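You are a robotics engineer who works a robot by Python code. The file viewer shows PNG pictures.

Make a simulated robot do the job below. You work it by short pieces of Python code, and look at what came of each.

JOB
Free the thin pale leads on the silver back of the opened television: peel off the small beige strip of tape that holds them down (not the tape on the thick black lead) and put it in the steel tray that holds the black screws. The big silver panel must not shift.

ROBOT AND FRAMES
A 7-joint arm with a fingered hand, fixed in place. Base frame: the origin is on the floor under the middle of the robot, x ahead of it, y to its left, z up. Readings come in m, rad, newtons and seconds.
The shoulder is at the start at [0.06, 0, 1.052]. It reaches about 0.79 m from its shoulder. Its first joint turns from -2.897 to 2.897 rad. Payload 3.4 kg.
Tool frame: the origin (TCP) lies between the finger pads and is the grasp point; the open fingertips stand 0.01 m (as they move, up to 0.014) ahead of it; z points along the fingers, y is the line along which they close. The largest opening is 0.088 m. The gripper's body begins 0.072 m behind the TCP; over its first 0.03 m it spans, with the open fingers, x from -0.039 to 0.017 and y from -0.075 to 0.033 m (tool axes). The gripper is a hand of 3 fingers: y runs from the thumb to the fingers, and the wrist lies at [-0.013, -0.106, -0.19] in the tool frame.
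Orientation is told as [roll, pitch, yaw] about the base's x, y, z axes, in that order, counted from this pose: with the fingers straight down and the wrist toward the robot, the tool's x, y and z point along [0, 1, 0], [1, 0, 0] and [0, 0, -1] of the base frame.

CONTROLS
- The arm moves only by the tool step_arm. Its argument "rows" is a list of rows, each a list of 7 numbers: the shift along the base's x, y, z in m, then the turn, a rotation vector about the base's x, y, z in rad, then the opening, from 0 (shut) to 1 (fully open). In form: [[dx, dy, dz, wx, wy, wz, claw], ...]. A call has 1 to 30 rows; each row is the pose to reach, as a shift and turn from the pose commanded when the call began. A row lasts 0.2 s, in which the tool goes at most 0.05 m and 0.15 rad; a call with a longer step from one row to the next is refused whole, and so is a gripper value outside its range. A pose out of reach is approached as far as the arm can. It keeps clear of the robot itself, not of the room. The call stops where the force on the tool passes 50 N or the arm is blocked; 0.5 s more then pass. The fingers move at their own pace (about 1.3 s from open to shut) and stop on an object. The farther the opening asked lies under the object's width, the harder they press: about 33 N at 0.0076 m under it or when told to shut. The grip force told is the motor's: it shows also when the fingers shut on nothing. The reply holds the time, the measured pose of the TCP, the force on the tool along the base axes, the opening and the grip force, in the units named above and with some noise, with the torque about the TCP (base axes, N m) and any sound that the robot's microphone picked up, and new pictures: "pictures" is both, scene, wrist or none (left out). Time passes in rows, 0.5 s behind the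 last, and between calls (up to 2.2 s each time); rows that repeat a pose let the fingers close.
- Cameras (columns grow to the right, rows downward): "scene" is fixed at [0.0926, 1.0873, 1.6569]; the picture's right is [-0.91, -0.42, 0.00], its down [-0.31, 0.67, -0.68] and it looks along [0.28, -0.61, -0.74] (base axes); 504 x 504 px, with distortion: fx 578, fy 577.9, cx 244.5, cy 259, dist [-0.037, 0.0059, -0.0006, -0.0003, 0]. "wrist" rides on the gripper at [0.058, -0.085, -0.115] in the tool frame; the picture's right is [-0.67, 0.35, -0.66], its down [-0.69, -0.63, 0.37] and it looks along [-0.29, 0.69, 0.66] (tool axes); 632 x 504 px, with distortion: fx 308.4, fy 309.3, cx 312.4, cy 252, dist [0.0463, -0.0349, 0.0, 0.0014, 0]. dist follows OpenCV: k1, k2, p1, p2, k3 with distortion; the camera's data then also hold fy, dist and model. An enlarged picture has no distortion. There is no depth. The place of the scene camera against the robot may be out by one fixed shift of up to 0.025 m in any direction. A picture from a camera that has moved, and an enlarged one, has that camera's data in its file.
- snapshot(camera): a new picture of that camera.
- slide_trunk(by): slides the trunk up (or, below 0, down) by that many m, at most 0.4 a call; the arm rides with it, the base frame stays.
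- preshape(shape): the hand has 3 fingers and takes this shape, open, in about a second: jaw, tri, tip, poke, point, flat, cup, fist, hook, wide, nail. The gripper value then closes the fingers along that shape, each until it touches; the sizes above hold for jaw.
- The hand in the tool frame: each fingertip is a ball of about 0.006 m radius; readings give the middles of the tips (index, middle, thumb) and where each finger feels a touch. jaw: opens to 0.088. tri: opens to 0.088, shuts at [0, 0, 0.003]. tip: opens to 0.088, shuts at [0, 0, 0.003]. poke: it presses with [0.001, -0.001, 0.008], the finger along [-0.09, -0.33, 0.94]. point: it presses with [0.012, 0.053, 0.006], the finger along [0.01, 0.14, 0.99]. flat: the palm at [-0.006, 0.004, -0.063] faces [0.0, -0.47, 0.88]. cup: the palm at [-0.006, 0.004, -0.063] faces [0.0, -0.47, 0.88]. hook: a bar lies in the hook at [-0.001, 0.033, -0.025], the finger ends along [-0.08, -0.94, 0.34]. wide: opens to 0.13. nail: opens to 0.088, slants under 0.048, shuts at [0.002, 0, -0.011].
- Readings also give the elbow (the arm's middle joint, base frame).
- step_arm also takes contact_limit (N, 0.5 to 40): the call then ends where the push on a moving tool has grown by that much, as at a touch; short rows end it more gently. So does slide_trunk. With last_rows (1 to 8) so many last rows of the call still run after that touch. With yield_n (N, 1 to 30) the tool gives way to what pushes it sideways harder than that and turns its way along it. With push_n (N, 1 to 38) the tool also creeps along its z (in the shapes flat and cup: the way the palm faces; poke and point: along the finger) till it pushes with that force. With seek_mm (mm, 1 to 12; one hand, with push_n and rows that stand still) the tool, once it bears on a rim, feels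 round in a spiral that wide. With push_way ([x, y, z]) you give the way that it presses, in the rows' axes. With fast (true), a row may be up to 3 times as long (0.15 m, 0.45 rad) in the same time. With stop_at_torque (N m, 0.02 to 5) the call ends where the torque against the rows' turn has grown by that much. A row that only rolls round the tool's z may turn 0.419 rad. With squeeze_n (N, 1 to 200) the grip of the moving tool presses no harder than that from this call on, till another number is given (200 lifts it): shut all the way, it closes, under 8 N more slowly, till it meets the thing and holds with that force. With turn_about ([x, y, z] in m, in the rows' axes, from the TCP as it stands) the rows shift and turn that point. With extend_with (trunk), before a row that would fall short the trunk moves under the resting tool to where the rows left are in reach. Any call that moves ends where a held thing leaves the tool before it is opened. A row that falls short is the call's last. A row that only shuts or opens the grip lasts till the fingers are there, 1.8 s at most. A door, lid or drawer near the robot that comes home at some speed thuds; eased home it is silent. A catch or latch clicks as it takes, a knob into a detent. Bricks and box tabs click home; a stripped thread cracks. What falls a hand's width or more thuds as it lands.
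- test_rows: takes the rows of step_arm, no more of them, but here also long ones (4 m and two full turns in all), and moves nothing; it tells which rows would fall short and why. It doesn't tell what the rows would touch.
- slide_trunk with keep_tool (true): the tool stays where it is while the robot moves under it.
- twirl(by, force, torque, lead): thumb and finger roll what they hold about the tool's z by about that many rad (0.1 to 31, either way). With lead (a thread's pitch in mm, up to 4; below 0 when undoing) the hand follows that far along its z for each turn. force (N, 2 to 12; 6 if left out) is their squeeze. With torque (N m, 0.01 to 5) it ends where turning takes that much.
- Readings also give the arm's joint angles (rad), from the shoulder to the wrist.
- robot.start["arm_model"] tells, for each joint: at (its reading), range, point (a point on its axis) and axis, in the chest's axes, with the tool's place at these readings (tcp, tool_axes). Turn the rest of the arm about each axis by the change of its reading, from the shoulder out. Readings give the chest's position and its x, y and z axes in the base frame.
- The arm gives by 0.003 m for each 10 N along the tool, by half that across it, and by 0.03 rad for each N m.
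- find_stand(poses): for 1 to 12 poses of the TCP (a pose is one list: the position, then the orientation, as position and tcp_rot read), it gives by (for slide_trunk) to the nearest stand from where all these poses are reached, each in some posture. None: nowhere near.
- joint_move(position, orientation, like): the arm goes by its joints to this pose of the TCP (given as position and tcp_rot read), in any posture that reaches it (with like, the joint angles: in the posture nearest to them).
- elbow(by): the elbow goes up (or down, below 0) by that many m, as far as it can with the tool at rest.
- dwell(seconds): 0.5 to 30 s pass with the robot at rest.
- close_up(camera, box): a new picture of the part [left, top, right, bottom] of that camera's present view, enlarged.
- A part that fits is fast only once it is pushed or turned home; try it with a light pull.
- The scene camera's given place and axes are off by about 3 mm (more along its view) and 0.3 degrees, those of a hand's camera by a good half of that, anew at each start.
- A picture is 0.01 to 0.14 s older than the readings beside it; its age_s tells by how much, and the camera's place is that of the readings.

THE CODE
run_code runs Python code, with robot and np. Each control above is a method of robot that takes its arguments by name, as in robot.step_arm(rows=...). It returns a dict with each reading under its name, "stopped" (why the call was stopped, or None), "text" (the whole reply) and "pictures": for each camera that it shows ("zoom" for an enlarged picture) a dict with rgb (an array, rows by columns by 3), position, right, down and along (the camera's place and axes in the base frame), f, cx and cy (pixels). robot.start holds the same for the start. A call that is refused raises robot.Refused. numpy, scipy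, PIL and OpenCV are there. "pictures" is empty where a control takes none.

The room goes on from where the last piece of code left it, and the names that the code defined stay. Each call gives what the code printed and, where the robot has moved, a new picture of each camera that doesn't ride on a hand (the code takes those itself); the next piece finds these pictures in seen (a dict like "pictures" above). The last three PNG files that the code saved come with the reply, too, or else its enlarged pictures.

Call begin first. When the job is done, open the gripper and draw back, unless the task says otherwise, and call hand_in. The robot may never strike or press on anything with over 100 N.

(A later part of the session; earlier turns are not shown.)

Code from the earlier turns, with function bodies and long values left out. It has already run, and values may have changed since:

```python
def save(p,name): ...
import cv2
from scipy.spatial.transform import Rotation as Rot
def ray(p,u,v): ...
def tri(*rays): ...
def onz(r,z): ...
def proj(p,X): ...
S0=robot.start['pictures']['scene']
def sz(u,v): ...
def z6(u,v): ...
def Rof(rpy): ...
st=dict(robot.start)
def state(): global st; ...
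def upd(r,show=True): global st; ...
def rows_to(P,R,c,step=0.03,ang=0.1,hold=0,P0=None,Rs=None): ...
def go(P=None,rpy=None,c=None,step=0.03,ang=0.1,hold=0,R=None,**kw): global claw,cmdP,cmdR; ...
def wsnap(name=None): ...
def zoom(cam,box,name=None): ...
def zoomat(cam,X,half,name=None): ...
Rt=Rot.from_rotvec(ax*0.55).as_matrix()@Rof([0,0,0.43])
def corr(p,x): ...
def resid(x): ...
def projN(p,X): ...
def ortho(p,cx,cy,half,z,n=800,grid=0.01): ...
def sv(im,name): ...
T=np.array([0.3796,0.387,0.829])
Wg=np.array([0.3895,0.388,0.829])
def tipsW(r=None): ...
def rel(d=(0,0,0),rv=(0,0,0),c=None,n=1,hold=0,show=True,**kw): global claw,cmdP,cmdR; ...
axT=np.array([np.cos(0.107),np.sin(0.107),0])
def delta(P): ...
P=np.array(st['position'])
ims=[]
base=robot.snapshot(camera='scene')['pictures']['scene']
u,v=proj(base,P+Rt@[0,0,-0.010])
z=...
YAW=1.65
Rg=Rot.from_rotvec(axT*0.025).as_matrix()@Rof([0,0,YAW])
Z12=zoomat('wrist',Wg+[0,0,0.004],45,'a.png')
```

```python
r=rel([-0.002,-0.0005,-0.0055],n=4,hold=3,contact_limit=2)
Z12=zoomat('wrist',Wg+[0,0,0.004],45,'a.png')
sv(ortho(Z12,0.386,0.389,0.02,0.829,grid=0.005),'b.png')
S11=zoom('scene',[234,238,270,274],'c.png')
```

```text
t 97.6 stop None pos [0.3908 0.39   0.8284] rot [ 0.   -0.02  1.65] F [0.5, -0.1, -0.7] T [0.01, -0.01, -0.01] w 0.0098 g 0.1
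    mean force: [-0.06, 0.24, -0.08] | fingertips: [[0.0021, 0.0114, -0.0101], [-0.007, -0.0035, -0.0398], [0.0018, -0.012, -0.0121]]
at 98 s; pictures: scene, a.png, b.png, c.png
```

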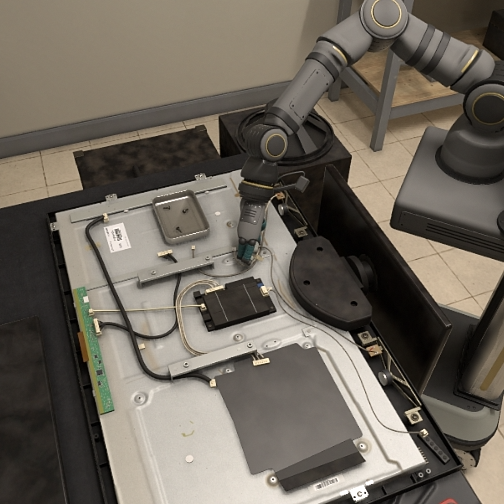

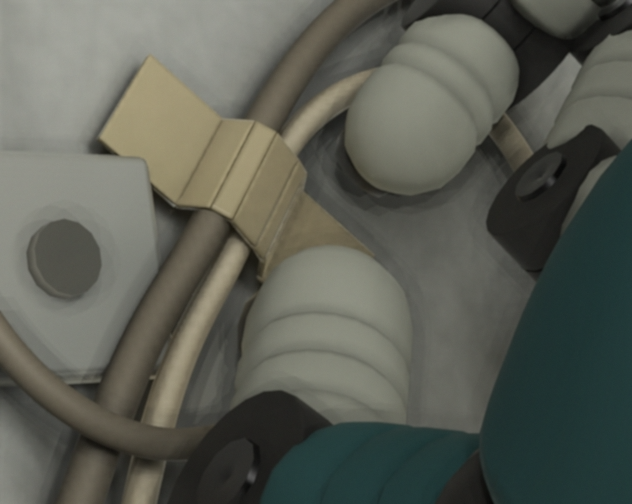

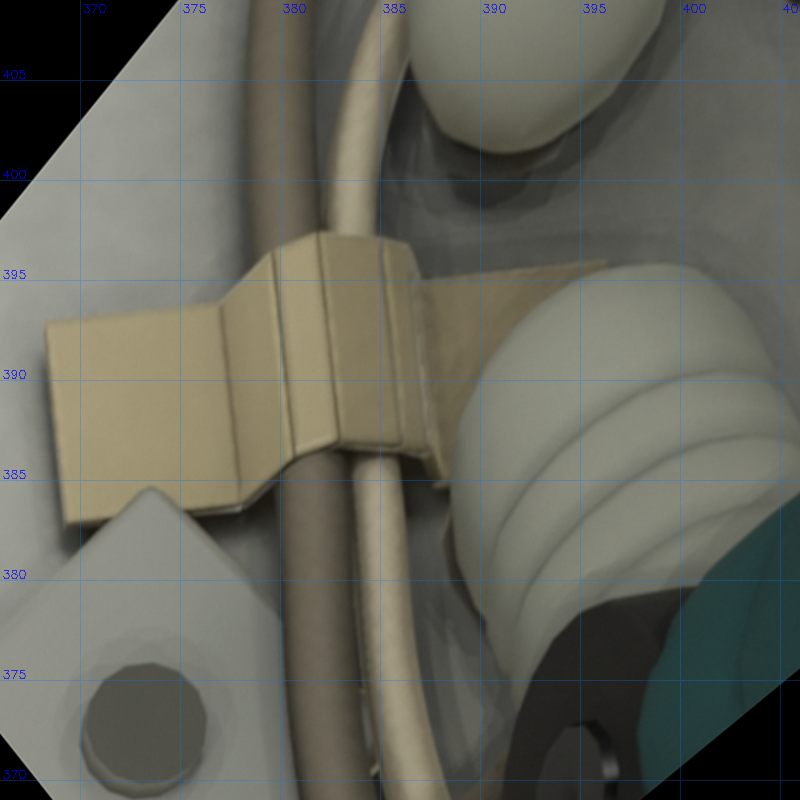

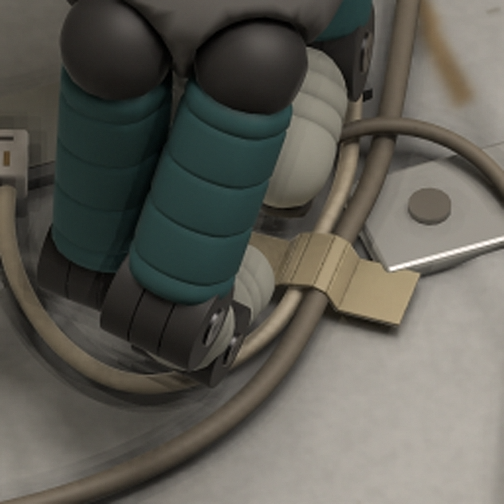

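```python
r=rel([-0.0012,0,0],n=1,hold=1)
r=rel([0,0,-0.006],n=10,contact_limit=2)
r=rel(n=1,hold=5,push_n=3.5)
Z12=zoomat('wrist',Wg+[0,0,0.004],45,'a.png')
sv(ortho(Z12,0.386,0.389,0.02,0.829,grid=0.005),'b.png')
S11=zoom('scene',[234,238,270,274],'c.png')
```

```text
t 98.5 stop None pos [0.3896 0.3896 0.8283] rot [ 0.   -0.02  1.65] F [0.1, -0.5, -0.2] T [0.01, -0.01, -0.01] w 0.0098 g 0.1
    fingertips: [[0.0021, 0.0114, -0.0101], [-0.007, -0.0035, -0.0398], [0.0018, -0.012, -0.0121]]
t 100.5 stop stopped in row 8: the force on the tool changed by as much as was asked; the commanded pose now lies on the row's line, as far along as the tool got pos [0.39   0.3888 0.8257] rot [ 0.   -0.02  1.65] F [0.3, -0.8, 0.4] T [-0.02, -0.01, 0.0] w 0.0111 g 0.1
    fingertips: [[0.0015, 0.0108, -0.0109], [-0.007, -0.0035, -0.0398], [0.0018, -0.012, -0.0121]] | stopped in row 8: the force on the tool changed by as much as was asked; the commanded pose now lies on the row's line, as far along as the tool got
t 102.2 stop None pos [0.3899 0.3888 0.8252] rot [ 0.001 -0.023  1.648] F [0.1, 1.3, 3.5] T [0.02, 0.05, -0.01] w 0.0112 g 0.2
    mean force: [-0.23, 0.18, 3.33] | fingertips: [[0.0018, 0.0107, -0.0103], [-0.007, -0.0035, -0.0398], [0.0018, -0.012, -0.0121]] | touch: [[0.0055, 0.0074, -0.0032], -, -]
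at 102 s; pictures: scene, a.png, b.png, c.png
```

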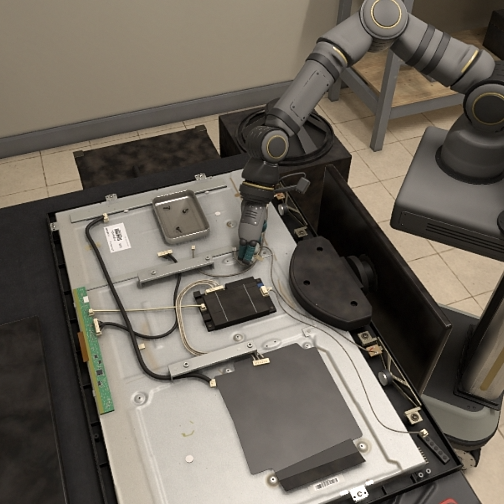

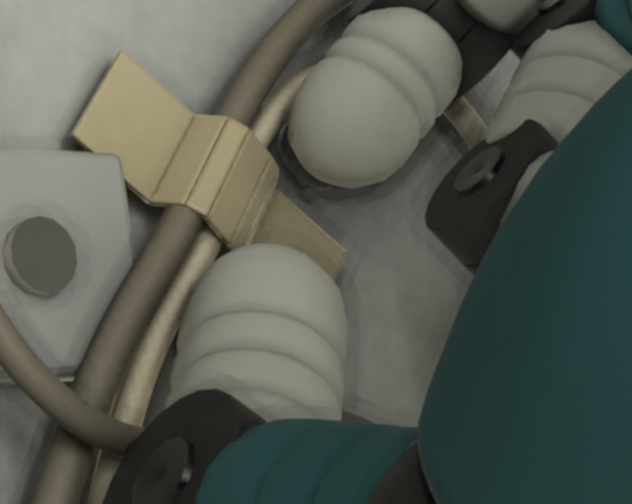

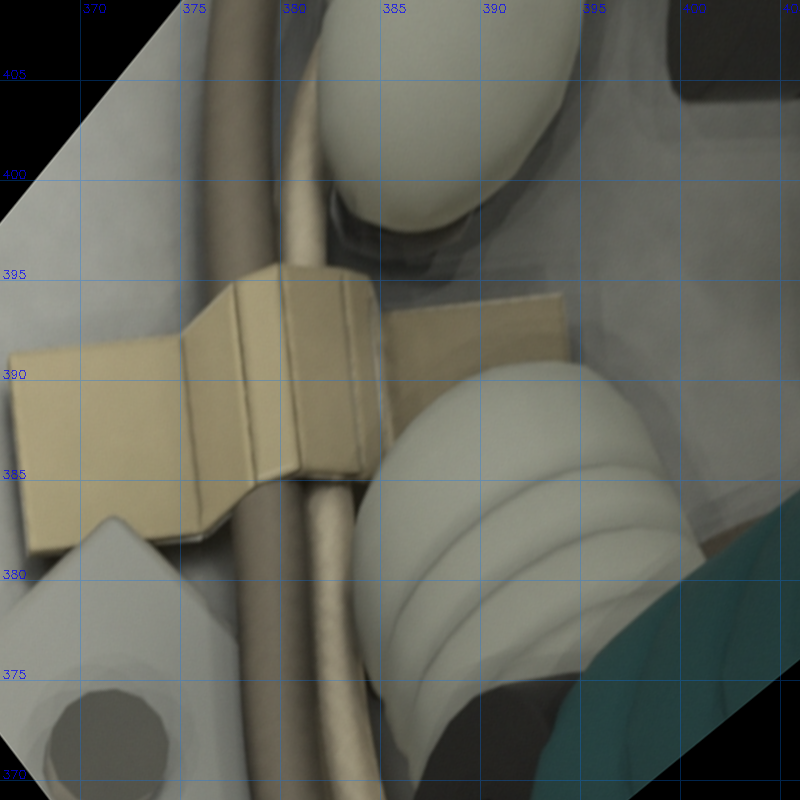

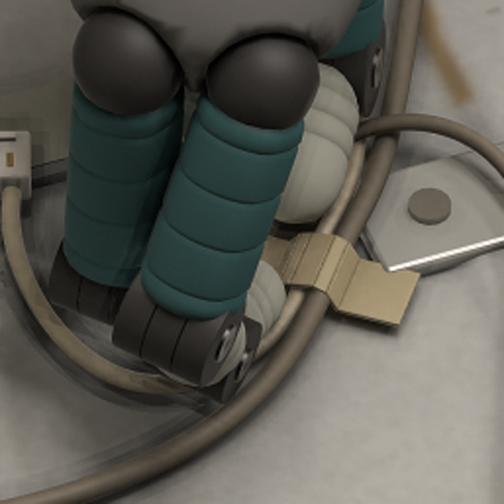

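```python
r=rel([0,0,0],axT*0.02,n=2,hold=5,push_n=3,turn_about=[0,0,0.004])
r=upd(robot.dwell(seconds=0.5)); print(r.get('touch'),r.get('mean force'))
```

```text
t 103.8 stop None pos [0.3903 0.3884 0.8255] rot [-0.002 -0.041  1.647] F [-0.2, -0.7, 4.0] T [-0.02, 0.03, 0.02] w 0.0105 g 0.1
    mean force: [-0.7, -0.13, 3.79] | fingertips: [[0.0022, 0.0113, -0.0101], [-0.007, -0.0035, -0.0398], [0.0024, -0.0121, -0.0113]] | touch: [[0.0049, 0.0081, -0.0033], -, [0.002, -0.0127, -0.0055]]
t 104.3 stop None pos [0.3904 0.3886 0.8253] rot [-0.002 -0.041  1.648] F [-0.2, -0.6, 3.2] T [-0.01, -0.01, -0.01] w 0.0111 g 0.0
[[0.0044, 0.0076, -0.0045], None, [0.002, -0.0119, -0.005]] [-0.04, -0.22, 2.8]
at 104 s; pictures: scene
```

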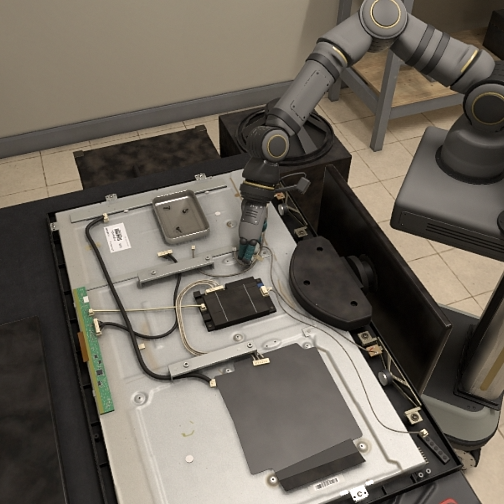

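```python
r=rel(c=0.0,n=1,hold=5,push_n=3,squeeze_n=7)
Z12=zoomat('wrist',Wg+[-0.004,0,0.004],40,'a.png')
S11=zoom('scene',[234,238,270,274],'c.png')
```

```text
t 105.8 stop None pos [0.3905 0.3888 0.8254] rot [-0.001 -0.043  1.648] F [1.3, 1.3, 4.0] T [0.01, 0.0, -0.03] w 0.0039 g 7.5
    mean force: [0.55, 1.07, 3.01] | fingertips: [[0.0035, 0.0081, -0.0108], [-0.0073, -0.0027, -0.0458], [0.0022, -0.0084, -0.0125]] | touch: [[0.0035, 0.004, -0.0051], -, [0.0037, -0.006, -0.0053]]
at 106 s; pictures: scene, a.png, c.png
```

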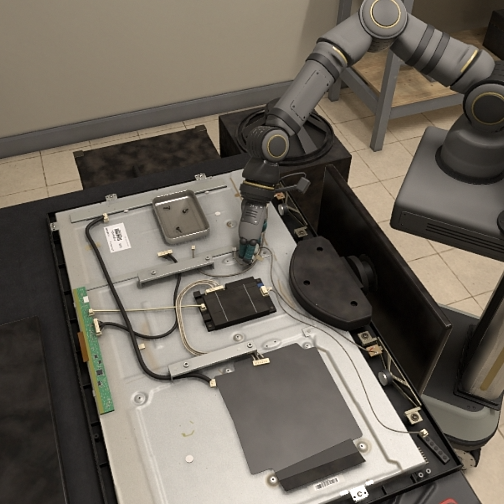

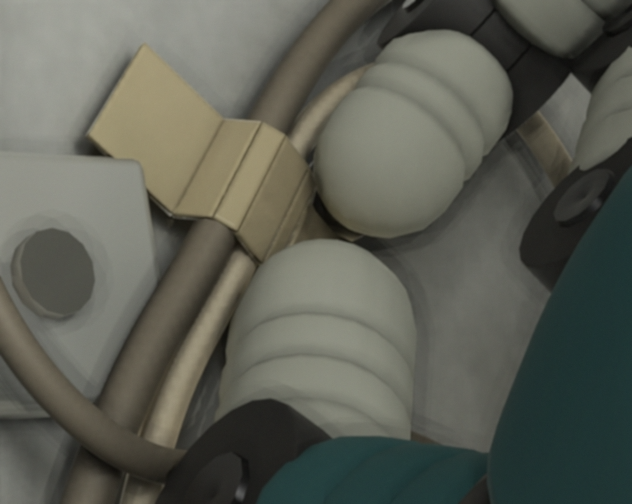

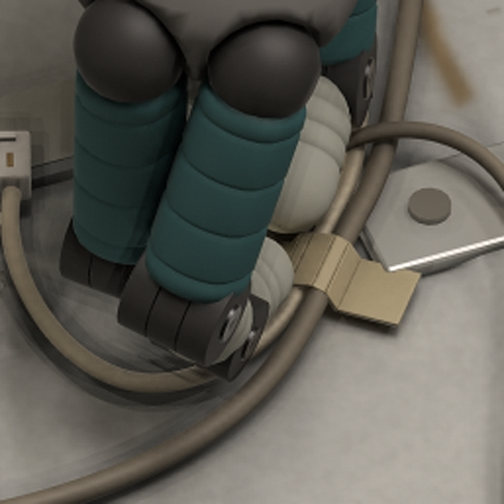

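```python
r=rel([0,0,0.003],n=4,hold=2)
Z12=zoomat('wrist',Wg+[-0.004,0,0.004],40,'a.png')
S11=zoom('scene',[234,238,270,274],'c.png')
```

```text
t 107.3 stop None pos [0.3893 0.39   0.8263] rot [-0.001 -0.043  1.65 ] F [-0.4, -0.1, 0.1] T [0.0, -0.02, 0.02] w 0.0033 g 3.3
    mean force: [-0.29, 0.16, 0.15] | fingertips: [[0.0028, 0.0072, -0.0102], [-0.0073, -0.0027, -0.0458], [0.0017, -0.0099, -0.011]] | touch: [[0.0048, 0.0039, -0.0038], -, [0.0036, -0.0059, -0.005]]
at 107 s; pictures: scene, a.png, c.png
```

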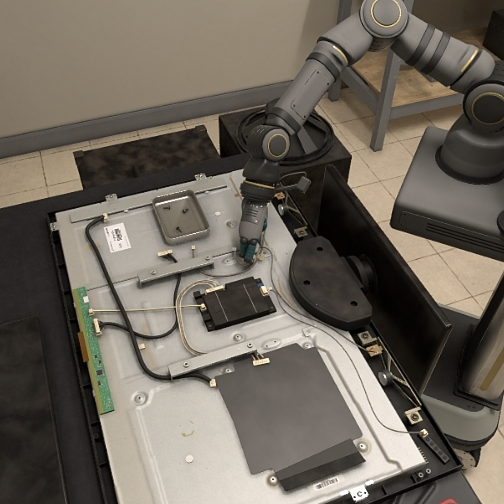

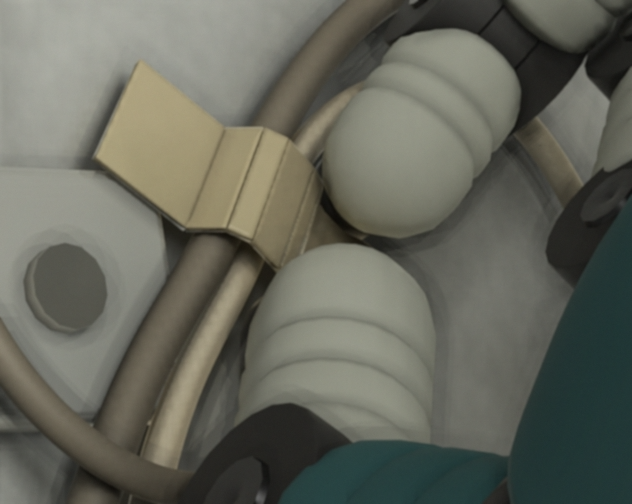

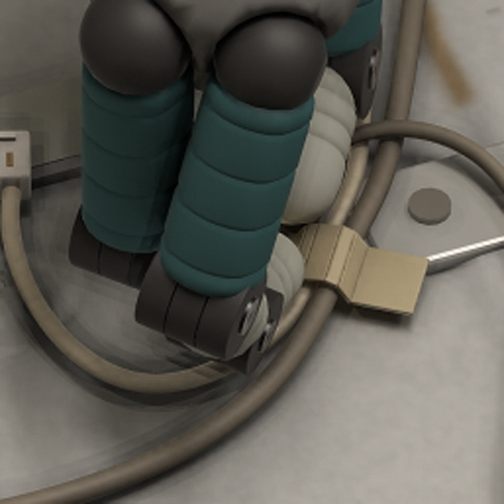

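```python
r=rel([0,0,0.015],n=8,hold=2)
Z12=zoomat('wrist',np.array(st['position'])+[-0.006,0,0.004],50,'a.png')
S11=zoom('scene',[229,228,279,278],'c.png')
```

```text
t 109.0 stop stopped in row 7: the held thing left the tool; the commanded pose is now the measured one pos [0.3911 0.3879 0.8364] rot [-0.001 -0.043  1.65 ] F [0.8, -0.7, -0.2] T [-0.01, -0.01, 0.0] w 0.0 g 4.3
    fingertips: [[0.0032, 0.0039, -0.0101], [-0.0072, -0.0028, -0.0399], [0.0023, -0.0063, -0.0103]] | stopped in row 7: the held thing left the tool; the commanded pose is now the measured one
at 109 s; pictures: scene, a.png, c.png
```

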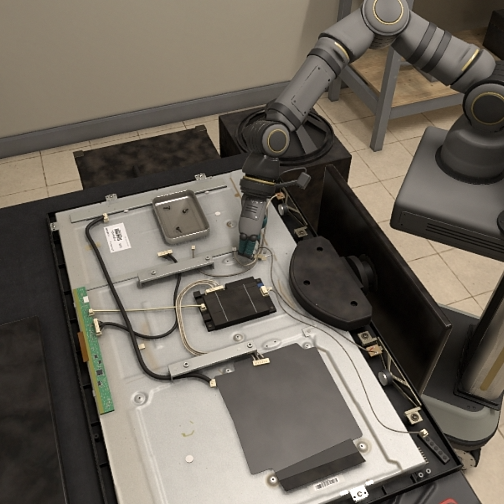

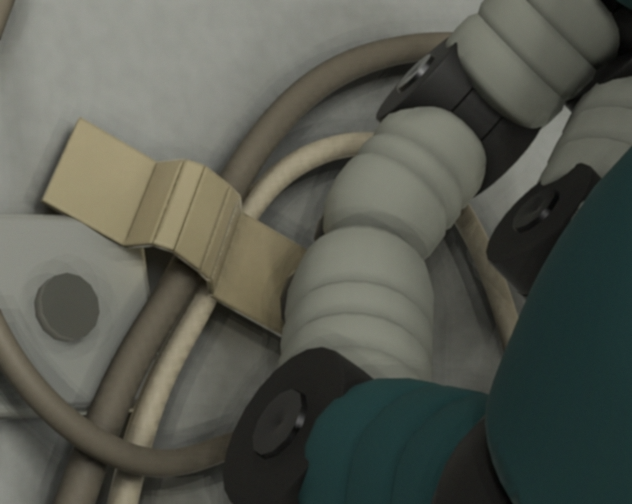

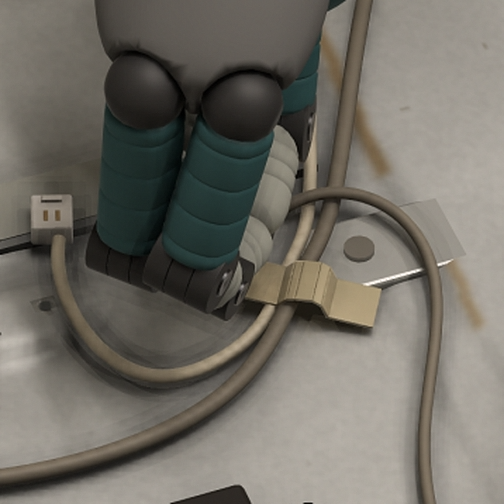

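```python
r=rel([0,0,0.02],c=0.16,n=3,hold=2)
T=np.array([0.378,0.388,0.831])
V1=zoomat('wrist',T,35,'a.png')
SS=zoom('scene',[238,238,278,278],'c.png')
r=rel([0.07,0.07,0.02],n=5,hold=3)
V2=zoomat('wrist',T,45,'b.png')
```

```text
t 110.1 stop None pos [0.3883 0.3881 0.8545] rot [-0.001 -0.043  1.648] F [0.2, 0.2, 0.8] T [-0.01, 0.02, 0.02] w 0.0131 g 0.1
    mean force: [-0.01, -0.15, -0.09] | fingertips: [[0.0024, 0.0124, -0.0103], [-0.0079, -0.0029, -0.0405], [0.0022, -0.0135, -0.0114]]
t 111.8 stop None pos [0.4594 0.4598 0.8746] rot [ 0.001 -0.043  1.65 ] F [0.8, 0.6, 0.4] T [-0.04, -0.01, -0.02] w 0.0131 g 0.0
    mean force: [0.25, -0.01, 0.15] | fingertips: [[0.0024, 0.0124, -0.0103], [-0.0079, -0.0029, -0.0405], [0.0022, -0.0135, -0.0114]]
at 112 s; pictures: scene, a.png, c.png, b.png
```

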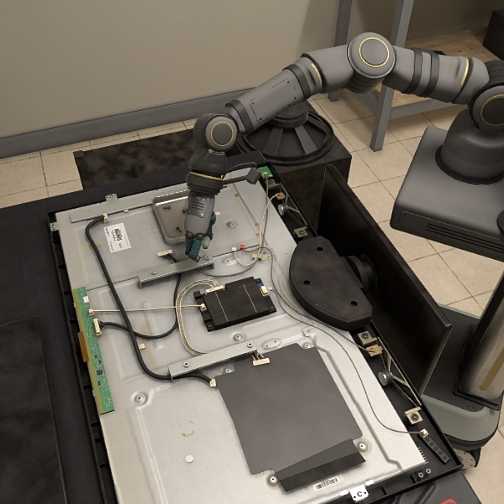

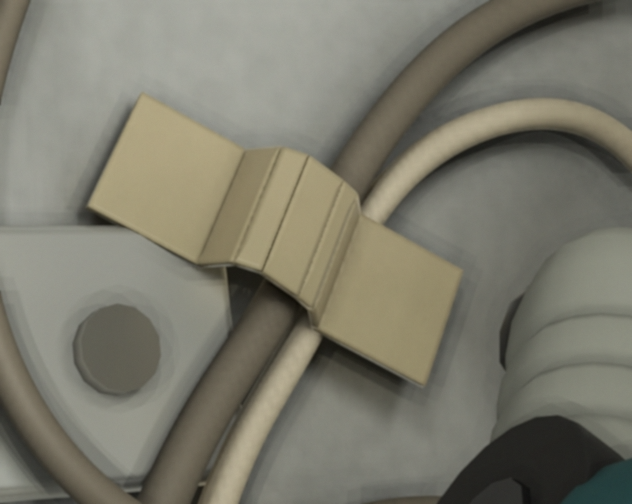

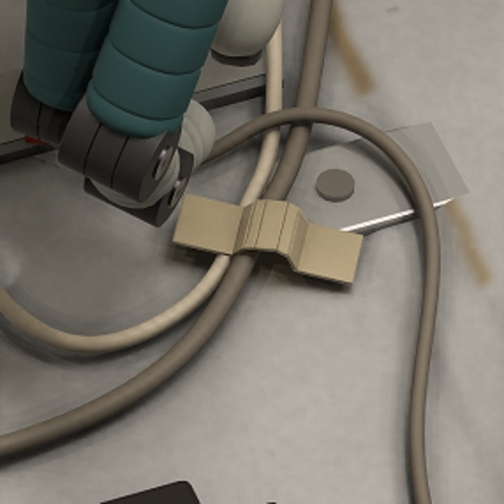

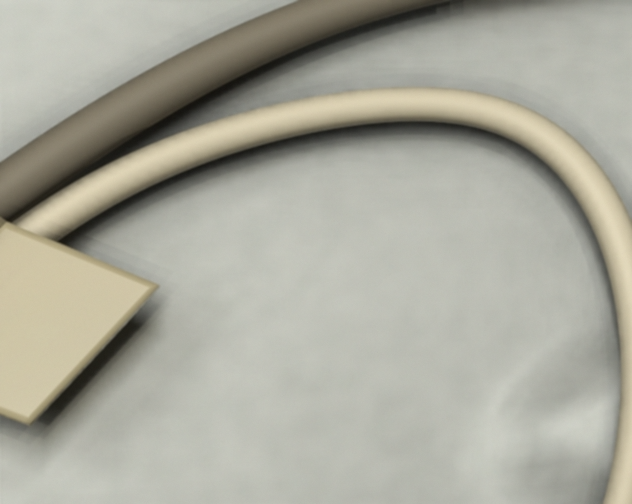

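```python
Xr=onz(ray(V1,117,349),0.830); sh=Xr-onz(ray(SS,335,185),0.830); print(Xr,sh)
def sray(p,u,v):
    o,d=ray(p,u,v); return o+sh,d
C={}
for k,a,b in [('A',(463,269),(173,244)),('B',(423,385),(187,194)),('C',(141,94),(352,284)),('D',(88,206),(363,234)),('C2',(244,151),(296,272)),('D2',(198,263),(307,223)),('A2',(360,214),(230,255)),('B2',(317,328),(242,205)),('top+',(308,155),(268,251)),('top-',(262,272),(279,200))]:
    X,e=tri(ray(V1,*a),sray(SS,*b)); C[k]=X; print(k,X,np.array(e))
print(tri(ray(V1,463,269),ray(V2,159,286)),tri(ray(V1,423,385),ray(V2,29,424)))
r=rel([0,-0.06,0.06],n=4,hold=2)
WT=wsnap('a.png')
```

```text
[0.3709 0.3721 0.83  ] [-0.0094  0.0068  0.    ]
A [0.388  0.3957 0.832 ] [0. 0.]
B [0.3902 0.3856 0.8325] [0. 0.]
C [0.3609 0.3888 0.8284] [0.0001 0.0001]
D [0.3632 0.3789 0.829 ] [0. 0.]
C2 [0.3694 0.3909 0.8294] [0.0001 0.0001]
D2 [0.3717 0.3812 0.8299] [0. 0.]
A2 [0.3793 0.3933 0.831 ] [0.0002 0.0002]
B2 [0.3816 0.3834 0.8315] [0.0003 0.0003]
top+ [0.3731 0.3921 0.8332] [0.0006 0.0006]
top- [0.3755 0.382  0.8337] [0.0007 0.0007]
(array([0.3879, 0.394 , 0.8336]), [0.0006330546042896056, 0.0006330546042896564]) (array([0.3901, 0.3843, 0.8336]), [0.0005979893493797885, 0.0005979893493800548])
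t 113.2 stop None pos [0.4601 0.399  0.935 ] rot [-0.001 -0.043  1.648] F [0.6, -0.1, -0.8] T [0.0, 0.02, 0.0] w 0.0131 g 0.1
    mean force: [-0.26, -0.38, 0.18] | fingertips: [[0.0024, 0.0124, -0.0103], [-0.0079, -0.0029, -0.0405], [0.0022, -0.0135, -0.0114]]
at 113 s; pictures: scene, a.png
```

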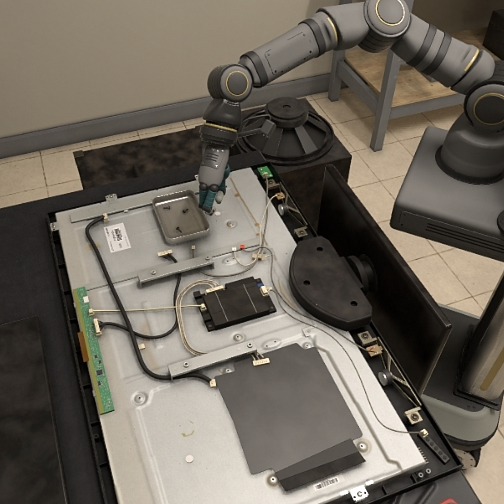

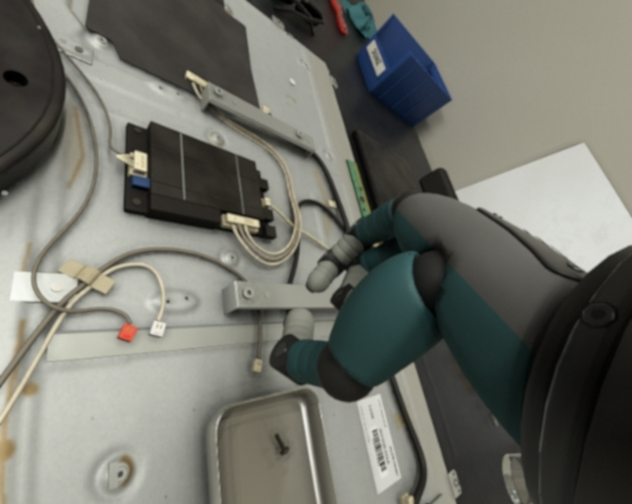

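```python
YAW=1.66
Rg=Rot.from_rotvec(axT*0.033).as_matrix()@Rof([0,0,YAW])
r=go([0.390,0.389,0.88],R=Rg,c=0.16,hold=1)
r=go([0.390,0.389,0.85],R=Rg,hold=2,step=0.01)
r=go([0.390,0.389,0.833],R=Rg,hold=3,step=0.005,contact_limit=3)
Z12=zoomat('wrist',Wg+[-0.004,0,0.006],48,'a.png')
sv(ortho(Z12,0.386,0.391,0.022,0.832,grid=0.005),'b.png')
S11=zoom('scene',[234,238,270,274],'c.png')
print(tipsW())
```

```text
t 114.6 stop None pos [0.3899 0.3873 0.8797] rot [ 0.003 -0.029  1.658] F [0.3, -0.2, -0.5] T [-0.02, -0.01, -0.01] w 0.0131 g 0.1
t 115.8 stop None pos [0.3892 0.388  0.8505] rot [ 0.003 -0.029  1.658] F [0.5, 0.1, -0.7] T [0.02, -0.02, -0.01] w 0.0131 g 0.1
t 117.4 stop None pos [0.3902 0.3892 0.8335] rot [ 0.003 -0.029  1.658] F [-0.1, 0.1, -0.4] T [-0.01, 0.02, 0.02] w 0.0131 g 0.1
[[0.3868 0.401  0.8442]
 [0.3985 0.3858 0.8739]
 [0.3892 0.3752 0.8445]]
at 117 s; pictures: scene, a.png, b.png, c.png
```

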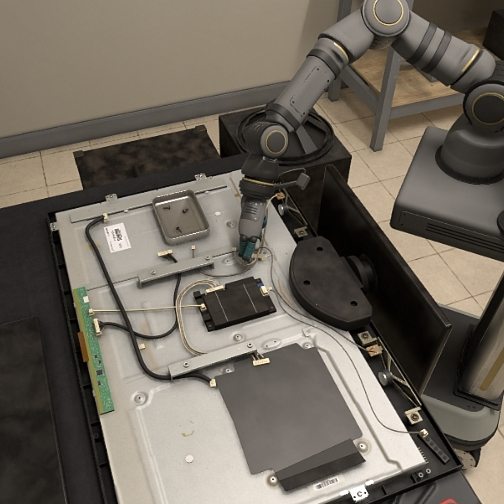

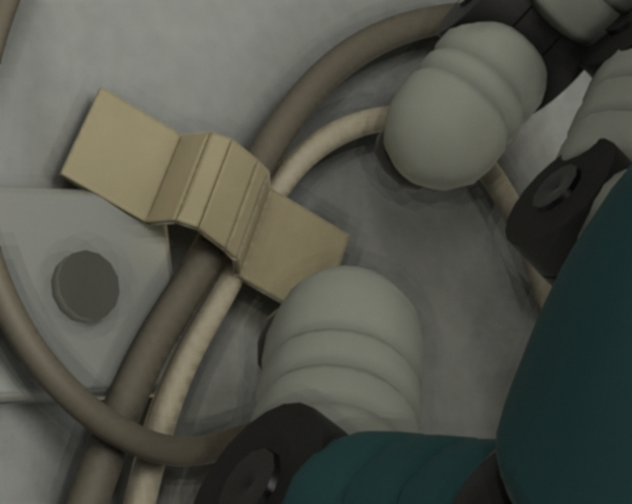

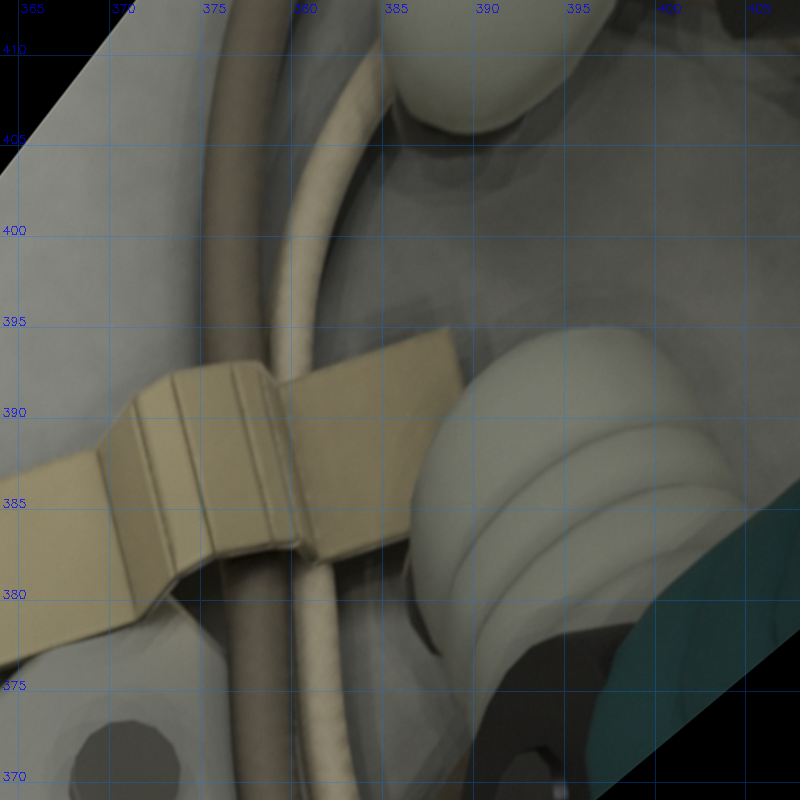

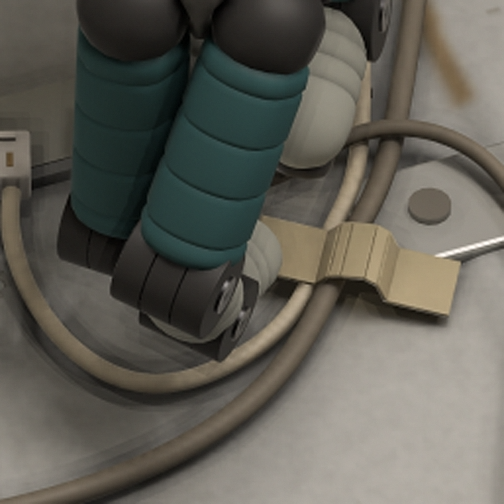

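```python
r=rel([-0.0005,-0.0005,-0.004],n=3,hold=1,contact_limit=2)
r=rel([0,0,-0.007],n=10,contact_limit=1.8)
r=rel(n=1,hold=4,push_n=2)
Z12=zoomat('wrist',Wg+[-0.004,0,0.004],48,'a.png')
sv(ortho(Z12,0.386,0.391,0.022,0.832,grid=0.005),'b.png')
S11=zoom('scene',[234,238,270,274],'c.png')
```

```text
t 118.6 stop None pos [0.3881 0.3883 0.8309] rot [ 0.003 -0.029  1.658] F [0.0, -0.3, 0.7] T [-0.02, 0.01, 0.0] w 0.0131 g 0.1
    fingertips: [[0.0024, 0.0124, -0.0103], [-0.0079, -0.0029, -0.0405], [0.0022, -0.0135, -0.0114]]
t 120.8 stop stopped in row 9: the force on the tool changed by as much as was asked; the commanded pose now lies on the row's line, as far along as the tool got pos [0.3879 0.3887 0.8265] rot [ 0.003 -0.029  1.658] F [0.0, 0.5, 0.4] T [-0.04, 0.01, 0.01] w 0.0137 g 0.2
    fingertips: [[0.0024, 0.0124, -0.0103], [-0.0079, -0.0029, -0.0405], [0.0017, -0.0136, -0.0113]] | stopped in row 9: the force on the tool changed by as much as was asked; the commanded pose now lies on the row's line, as far along as the tool got
t 122.5 stop None pos [0.3892 0.388  0.8257] rot [ 0.003 -0.029  1.658] F [-1.2, -0.5, 1.9] T [0.01, -0.01, 0.0] w 0.0152 g 0.0
    mean force: [-0.39, -0.2, 1.65] | fingertips: [[0.0024, 0.0124, -0.0103], [-0.0079, -0.0029, -0.0405], [0.0022, -0.0137, -0.0123]]
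at 122 s; pictures: scene, a.png, b.png, c.png
```

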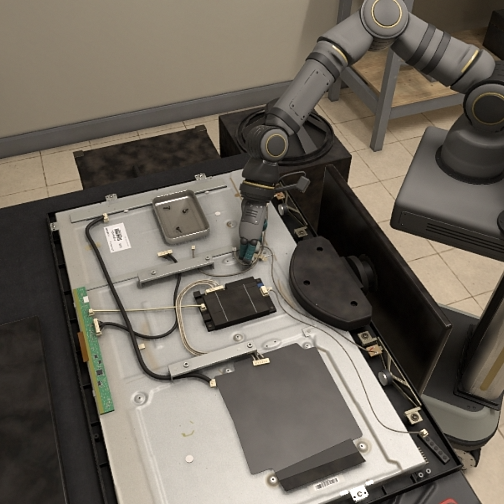

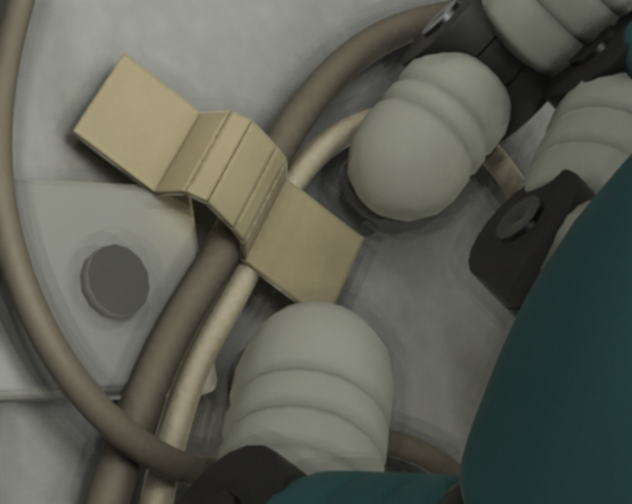

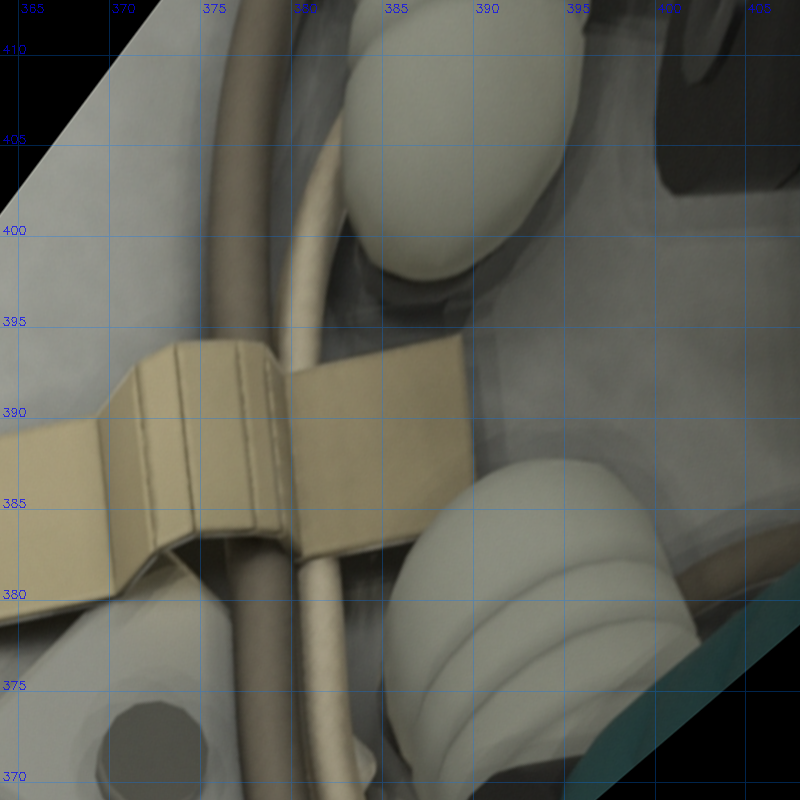

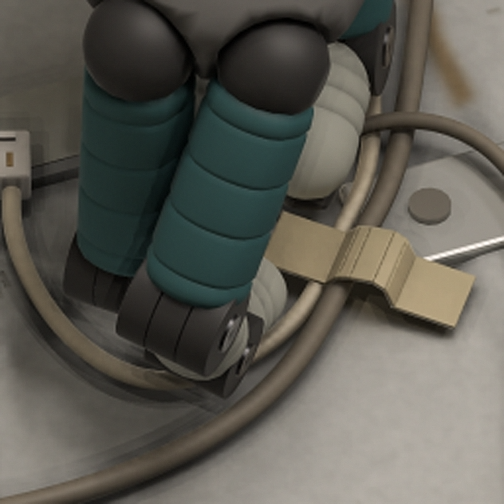

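```python
r=rel([-0.0008,0,0.0003],n=1,hold=1)
r=rel(c=0.085,n=1,hold=3,squeeze_n=5)
Z12=zoomat('wrist',Wg+[-0.008,0,0.004],48,'a.png')
S11=zoom('scene',[234,238,270,274],'c.png')
```

```text
t 123.0 stop None pos [0.3877 0.3882 0.8262] rot [ 0.003 -0.029  1.658] F [0.0, -0.6, 1.6] T [-0.07, 0.0, 0.01] w 0.0154 g 0.1
    fingertips: [[0.0024, 0.0124, -0.0103], [-0.0079, -0.0029, -0.0405], [0.0019, -0.0131, -0.0122]]
t 124.8 stop None pos [0.3877 0.3882 0.8261] rot [ 0.003 -0.029  1.658] F [-1.0, -0.3, 1.5] T [-0.03, -0.06, -0.02] w 0.0074 g 0.1
    mean force: [-0.13, -0.42, 1.4] | fingertips: [[0.0033, 0.0094, -0.0108], [-0.0068, -0.003, -0.0397], [0.0021, -0.0102, -0.0119]]
at 125 s; pictures: scene, a.png, c.png
```

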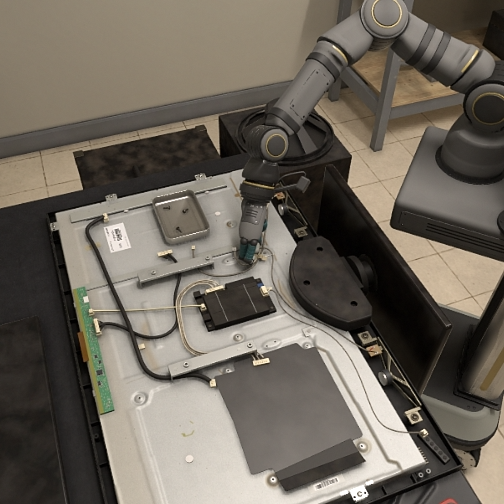

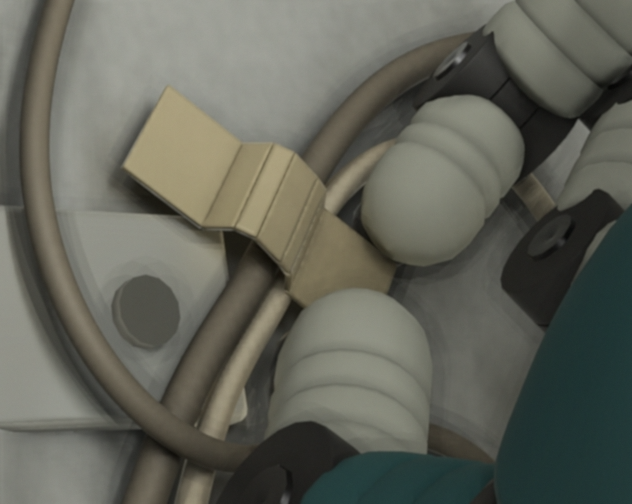

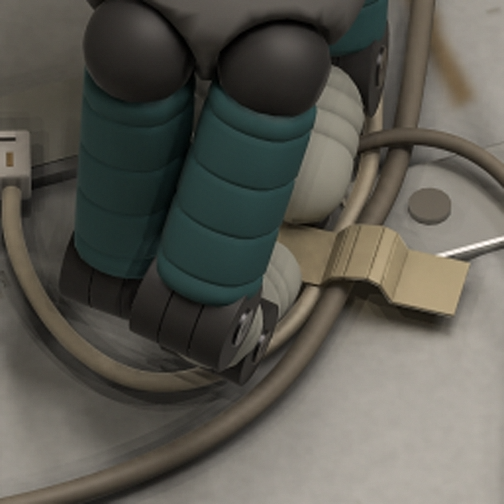

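```python
r=rel(c=0.0,n=1,hold=5,squeeze_n=5)
Z12=zoomat('wrist',Wg+[-0.008,0,0.004],48,'a.png')
S11=zoom('scene',[234,238,270,274],'c.png')
```

```text
t 126.4 stop None pos [0.3876 0.3882 0.8263] rot [ 0.003 -0.029  1.658] F [-0.4, -1.3, 2.8] T [0.0, -0.04, -0.01] w 0.0018 g 5.5
    mean force: [-0.17, -0.62, 2.3] | fingertips: [[0.0029, 0.0067, -0.0094], [-0.0078, -0.0026, -0.0448], [0.0019, -0.0081, -0.0112]] | touch: [[0.0014, 0.0028, -0.0043], -, [0.0031, -0.0065, -0.0053]]
at 126 s; pictures: scene, a.png, c.png
```

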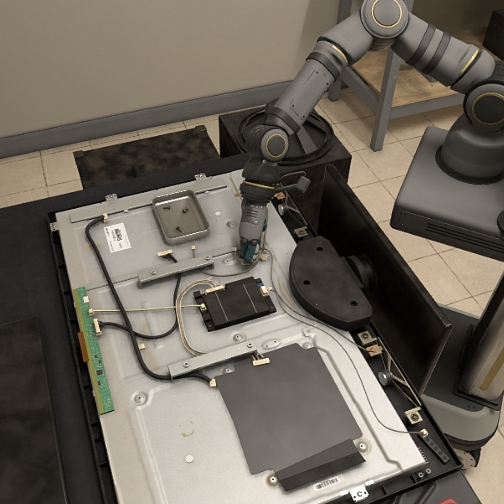

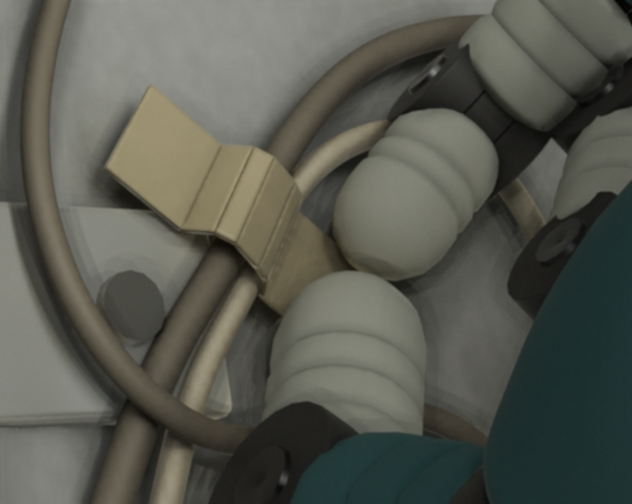

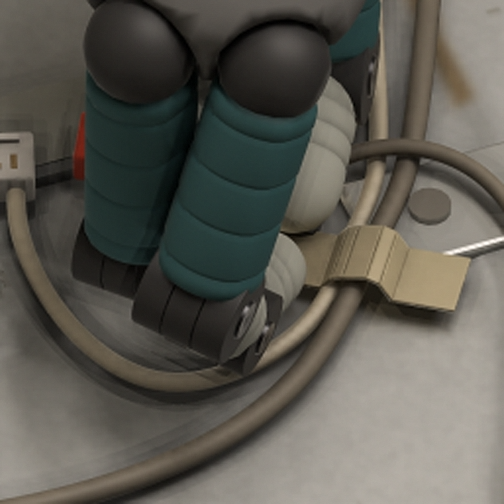

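```python
r=rel([0,0,0.008],n=6,hold=2)
Z12=zoomat('wrist',np.array(st['position'])+[-0.006,0,0.004],50,'a.png')
S11=zoom('scene',[229,228,279,278],'c.png')
```

```text
t 128.1 stop None pos [0.3881 0.3887 0.8336] rot [ 0.003 -0.029  1.658] F [-0.2, 0.0, 0.5] T [-0.01, -0.02, 0.02] w 0.0018 g 4.8
    mean force: [-0.07, 0.42, 0.13] | fingertips: [[0.0029, 0.0067, -0.0094], [-0.0068, -0.0026, -0.0475], [0.0019, -0.0081, -0.0112]] | touch: [[0.0022, 0.0044, -0.0053], -, [0.0037, -0.0059, -0.0048]]
at 128 s; pictures: scene, a.png, c.png
```

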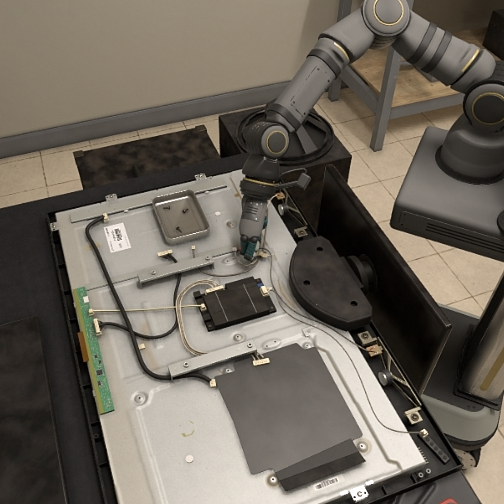

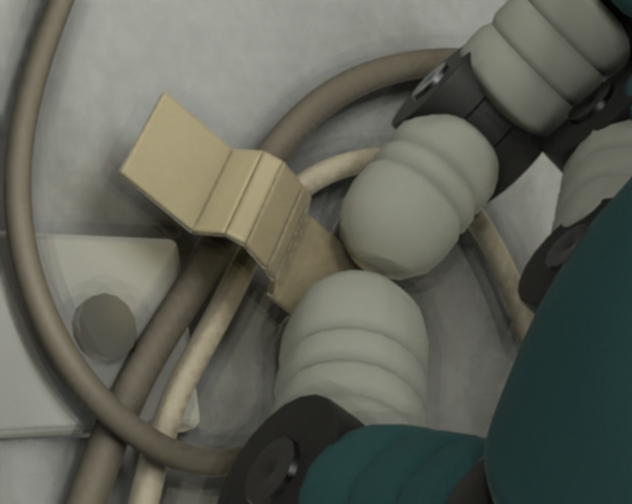

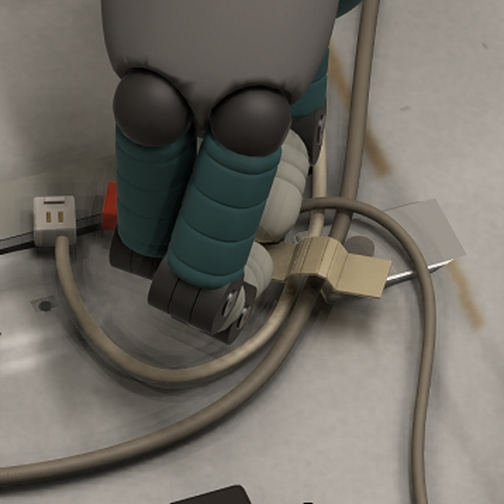

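```python
r=rel([0,0,0.045],n=8,hold=1)
Z12=zoomat('wrist',np.array(st['position'])+[-0.006,0,0.004],50,'a.png')
ST=zoom('scene',[141,177,221,257],'b.png')
X,e=tri(ray(WT,282,444),sray(S0,*sz(124,150))); print('screw',X,e)
for zz in (0.832,0.845):
    print(zz,[onz(sray(S0,*sz(*q)),zz)[:2] for q in [(55,70),(160,48),(203,170),(95,188),(92,95),(140,103),(124,150)]])
for yaw in (0.8,1.0,1.2):
    print(yaw,robot.test_rows(rows=rows_to([0.555,0.35,0.88],Rof([0,0,yaw]),0.0))['text'])
```

```text
t 130.1 stop None pos [0.3875 0.3887 0.8775] rot [ 0.003 -0.029  1.658] F [-0.3, -0.2, 0.4] T [0.02, 0.03, -0.01] w 0.0018 g 5.0
    fingertips: [[0.0029, 0.0067, -0.0094], [-0.0068, -0.0026, -0.0475], [0.0019, -0.0081, -0.0112]] | touch: [[0.0014, 0.0038, -0.0041], -, [0.0029, -0.0061, -0.0051]]
screw [0.5515 0.389  0.8339] [0.0008744584758133095, 0.0008744584758133209]
0.832 [array([0.6545, 0.3262]), array([0.5865, 0.2636]), array([0.4854, 0.3806]), array([0.5537, 0.4338]), array([0.61  , 0.3405]), array([0.5687, 0.3324]), array([0.5536, 0.3869])]
0.845 [array([0.6455, 0.3383]), array([0.5786, 0.2766]), array([0.479 , 0.3918]), array([0.5463, 0.4442]), array([0.6017, 0.3524]), array([0.561 , 0.3444]), array([0.5462, 0.398 ])]
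0.8 every row is in reach
fingertips at the last pose, as now bent (base frame): [[0.559, 0.357, 0.891], [0.559, 0.343, 0.928], [0.549, 0.345, 0.892]]
1.0 every row is in reach
fingertips at the last pose, as now bent (base frame): [[0.557, 0.357, 0.891], [0.56, 0.343, 0.928], [0.55, 0.344, 0.892]]
1.2 every row is in reach
fingertips at the last pose, as now bent (base frame): [[0.556, 0.357, 0.891], [0.561, 0.344, 0.928], [0.551, 0.343, 0.892]]
at 130 s; pictures: scene, a.png, b.png
```

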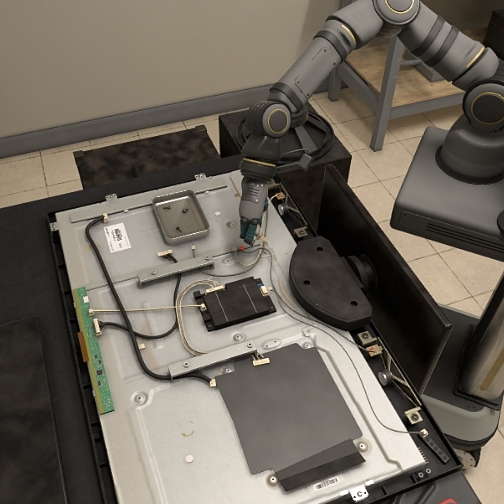

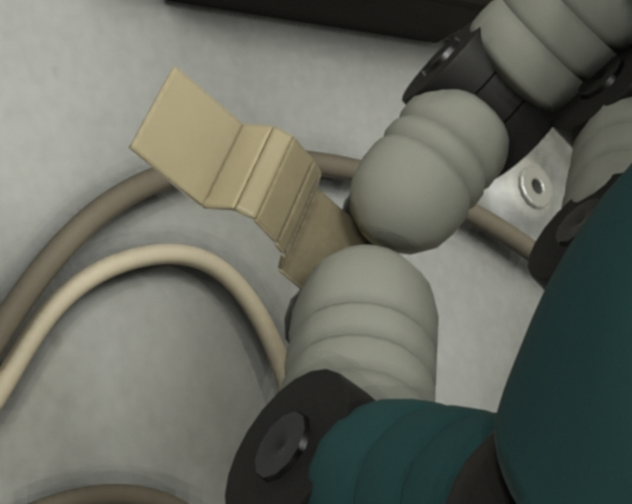

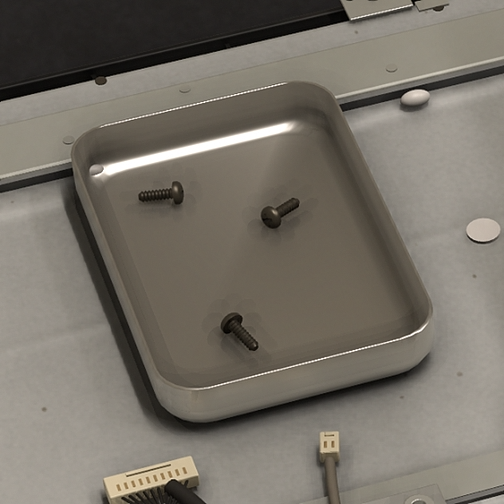

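```python
r=go([0.40,0.385,0.892],hold=0,step=0.008)
r=go([0.566,0.353,0.885],[0,0,0.76],step=0.012,ang=0.05,hold=2); print(r['touch'])
WT2=wsnap('a.png')
ST=zoom('scene',[136,167,226,257],'b.png')
sv(ortho(WT2,0.56,0.36,0.1,0.831,grid=0.02),'c.png')
```

```text
t 131.2 stop None pos [0.3989 0.386  0.8938] rot [ 0.003 -0.029  1.658] F [0.3, -0.6, 0.1] T [0.02, 0.0, -0.01] w 0.0017 g 5.1
t 135.3 stop stopped in row 19: the held thing left the tool; the commanded pose is now the measured one pos [0.5574 0.3537 0.8862] rot [-0.003 -0.006  0.81 ] F [-0.3, 0.3, -0.1] T [-0.01, 0.03, 0.02] w 0.0 g 5.4
time: 135.3
position: [0.5574, 0.3537, 0.8862]
tcp_rot: [-0.003, -0.006, 0.81]
contact_force: [-0.3, 0.3, -0.1]
torque: [-0.01, 0.03, 0.02]
width: 0.0
grasp_force: 5.4
shape: nail
fingertips: [[0.0027, 0.0037, -0.0115], [-0.0071, -0.0017, -0.0478], [0.0021, -0.0051, -0.0134]]
joint angles: [-0.265, 0.92, 0.482, 1.206, -0.372, 0.461, -0.08]
elbow: [0.2744, 0.0749, 1.1865]
joints allow a turn about the tool's z of: [1.396, -0.698]
trunk travel left (down, up): [-0.525, 0.065]
chest position: [0.0014, 0.0005, 1.0519]
chest axes: [[1.0, 0.0, 0.0], [0.0, 1.0, -0.0011], [0.0, 0.0011, 1.0]]
stopped in row 19: the held thing left the tool; the commanded pose is now the measured one
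Traceback (most recent call last):
  File "code45", line 2, in <module>
    r=go([0.566,0.353,0.885],[0,0,0.76],step=0.012,ang=0.05,hold=2); print(r['touch'])
                                                                           ~^^^^^^^^^
KeyError: 'touch'
at 135 s; pictures: scene
```

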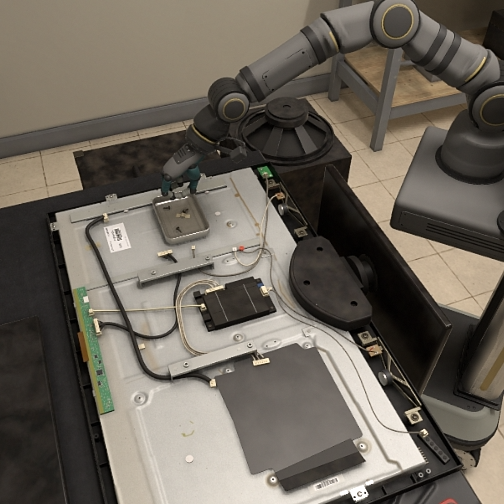

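```python
WT2=wsnap('a.png')
ST2=zoom('scene',[141,177,221,257],'b.png')
zoomat('wrist',np.array([0.555,0.365,0.833]),70,'c.png')
```

```text
at 135 s; pictures: a.png, b.png, c.png
```

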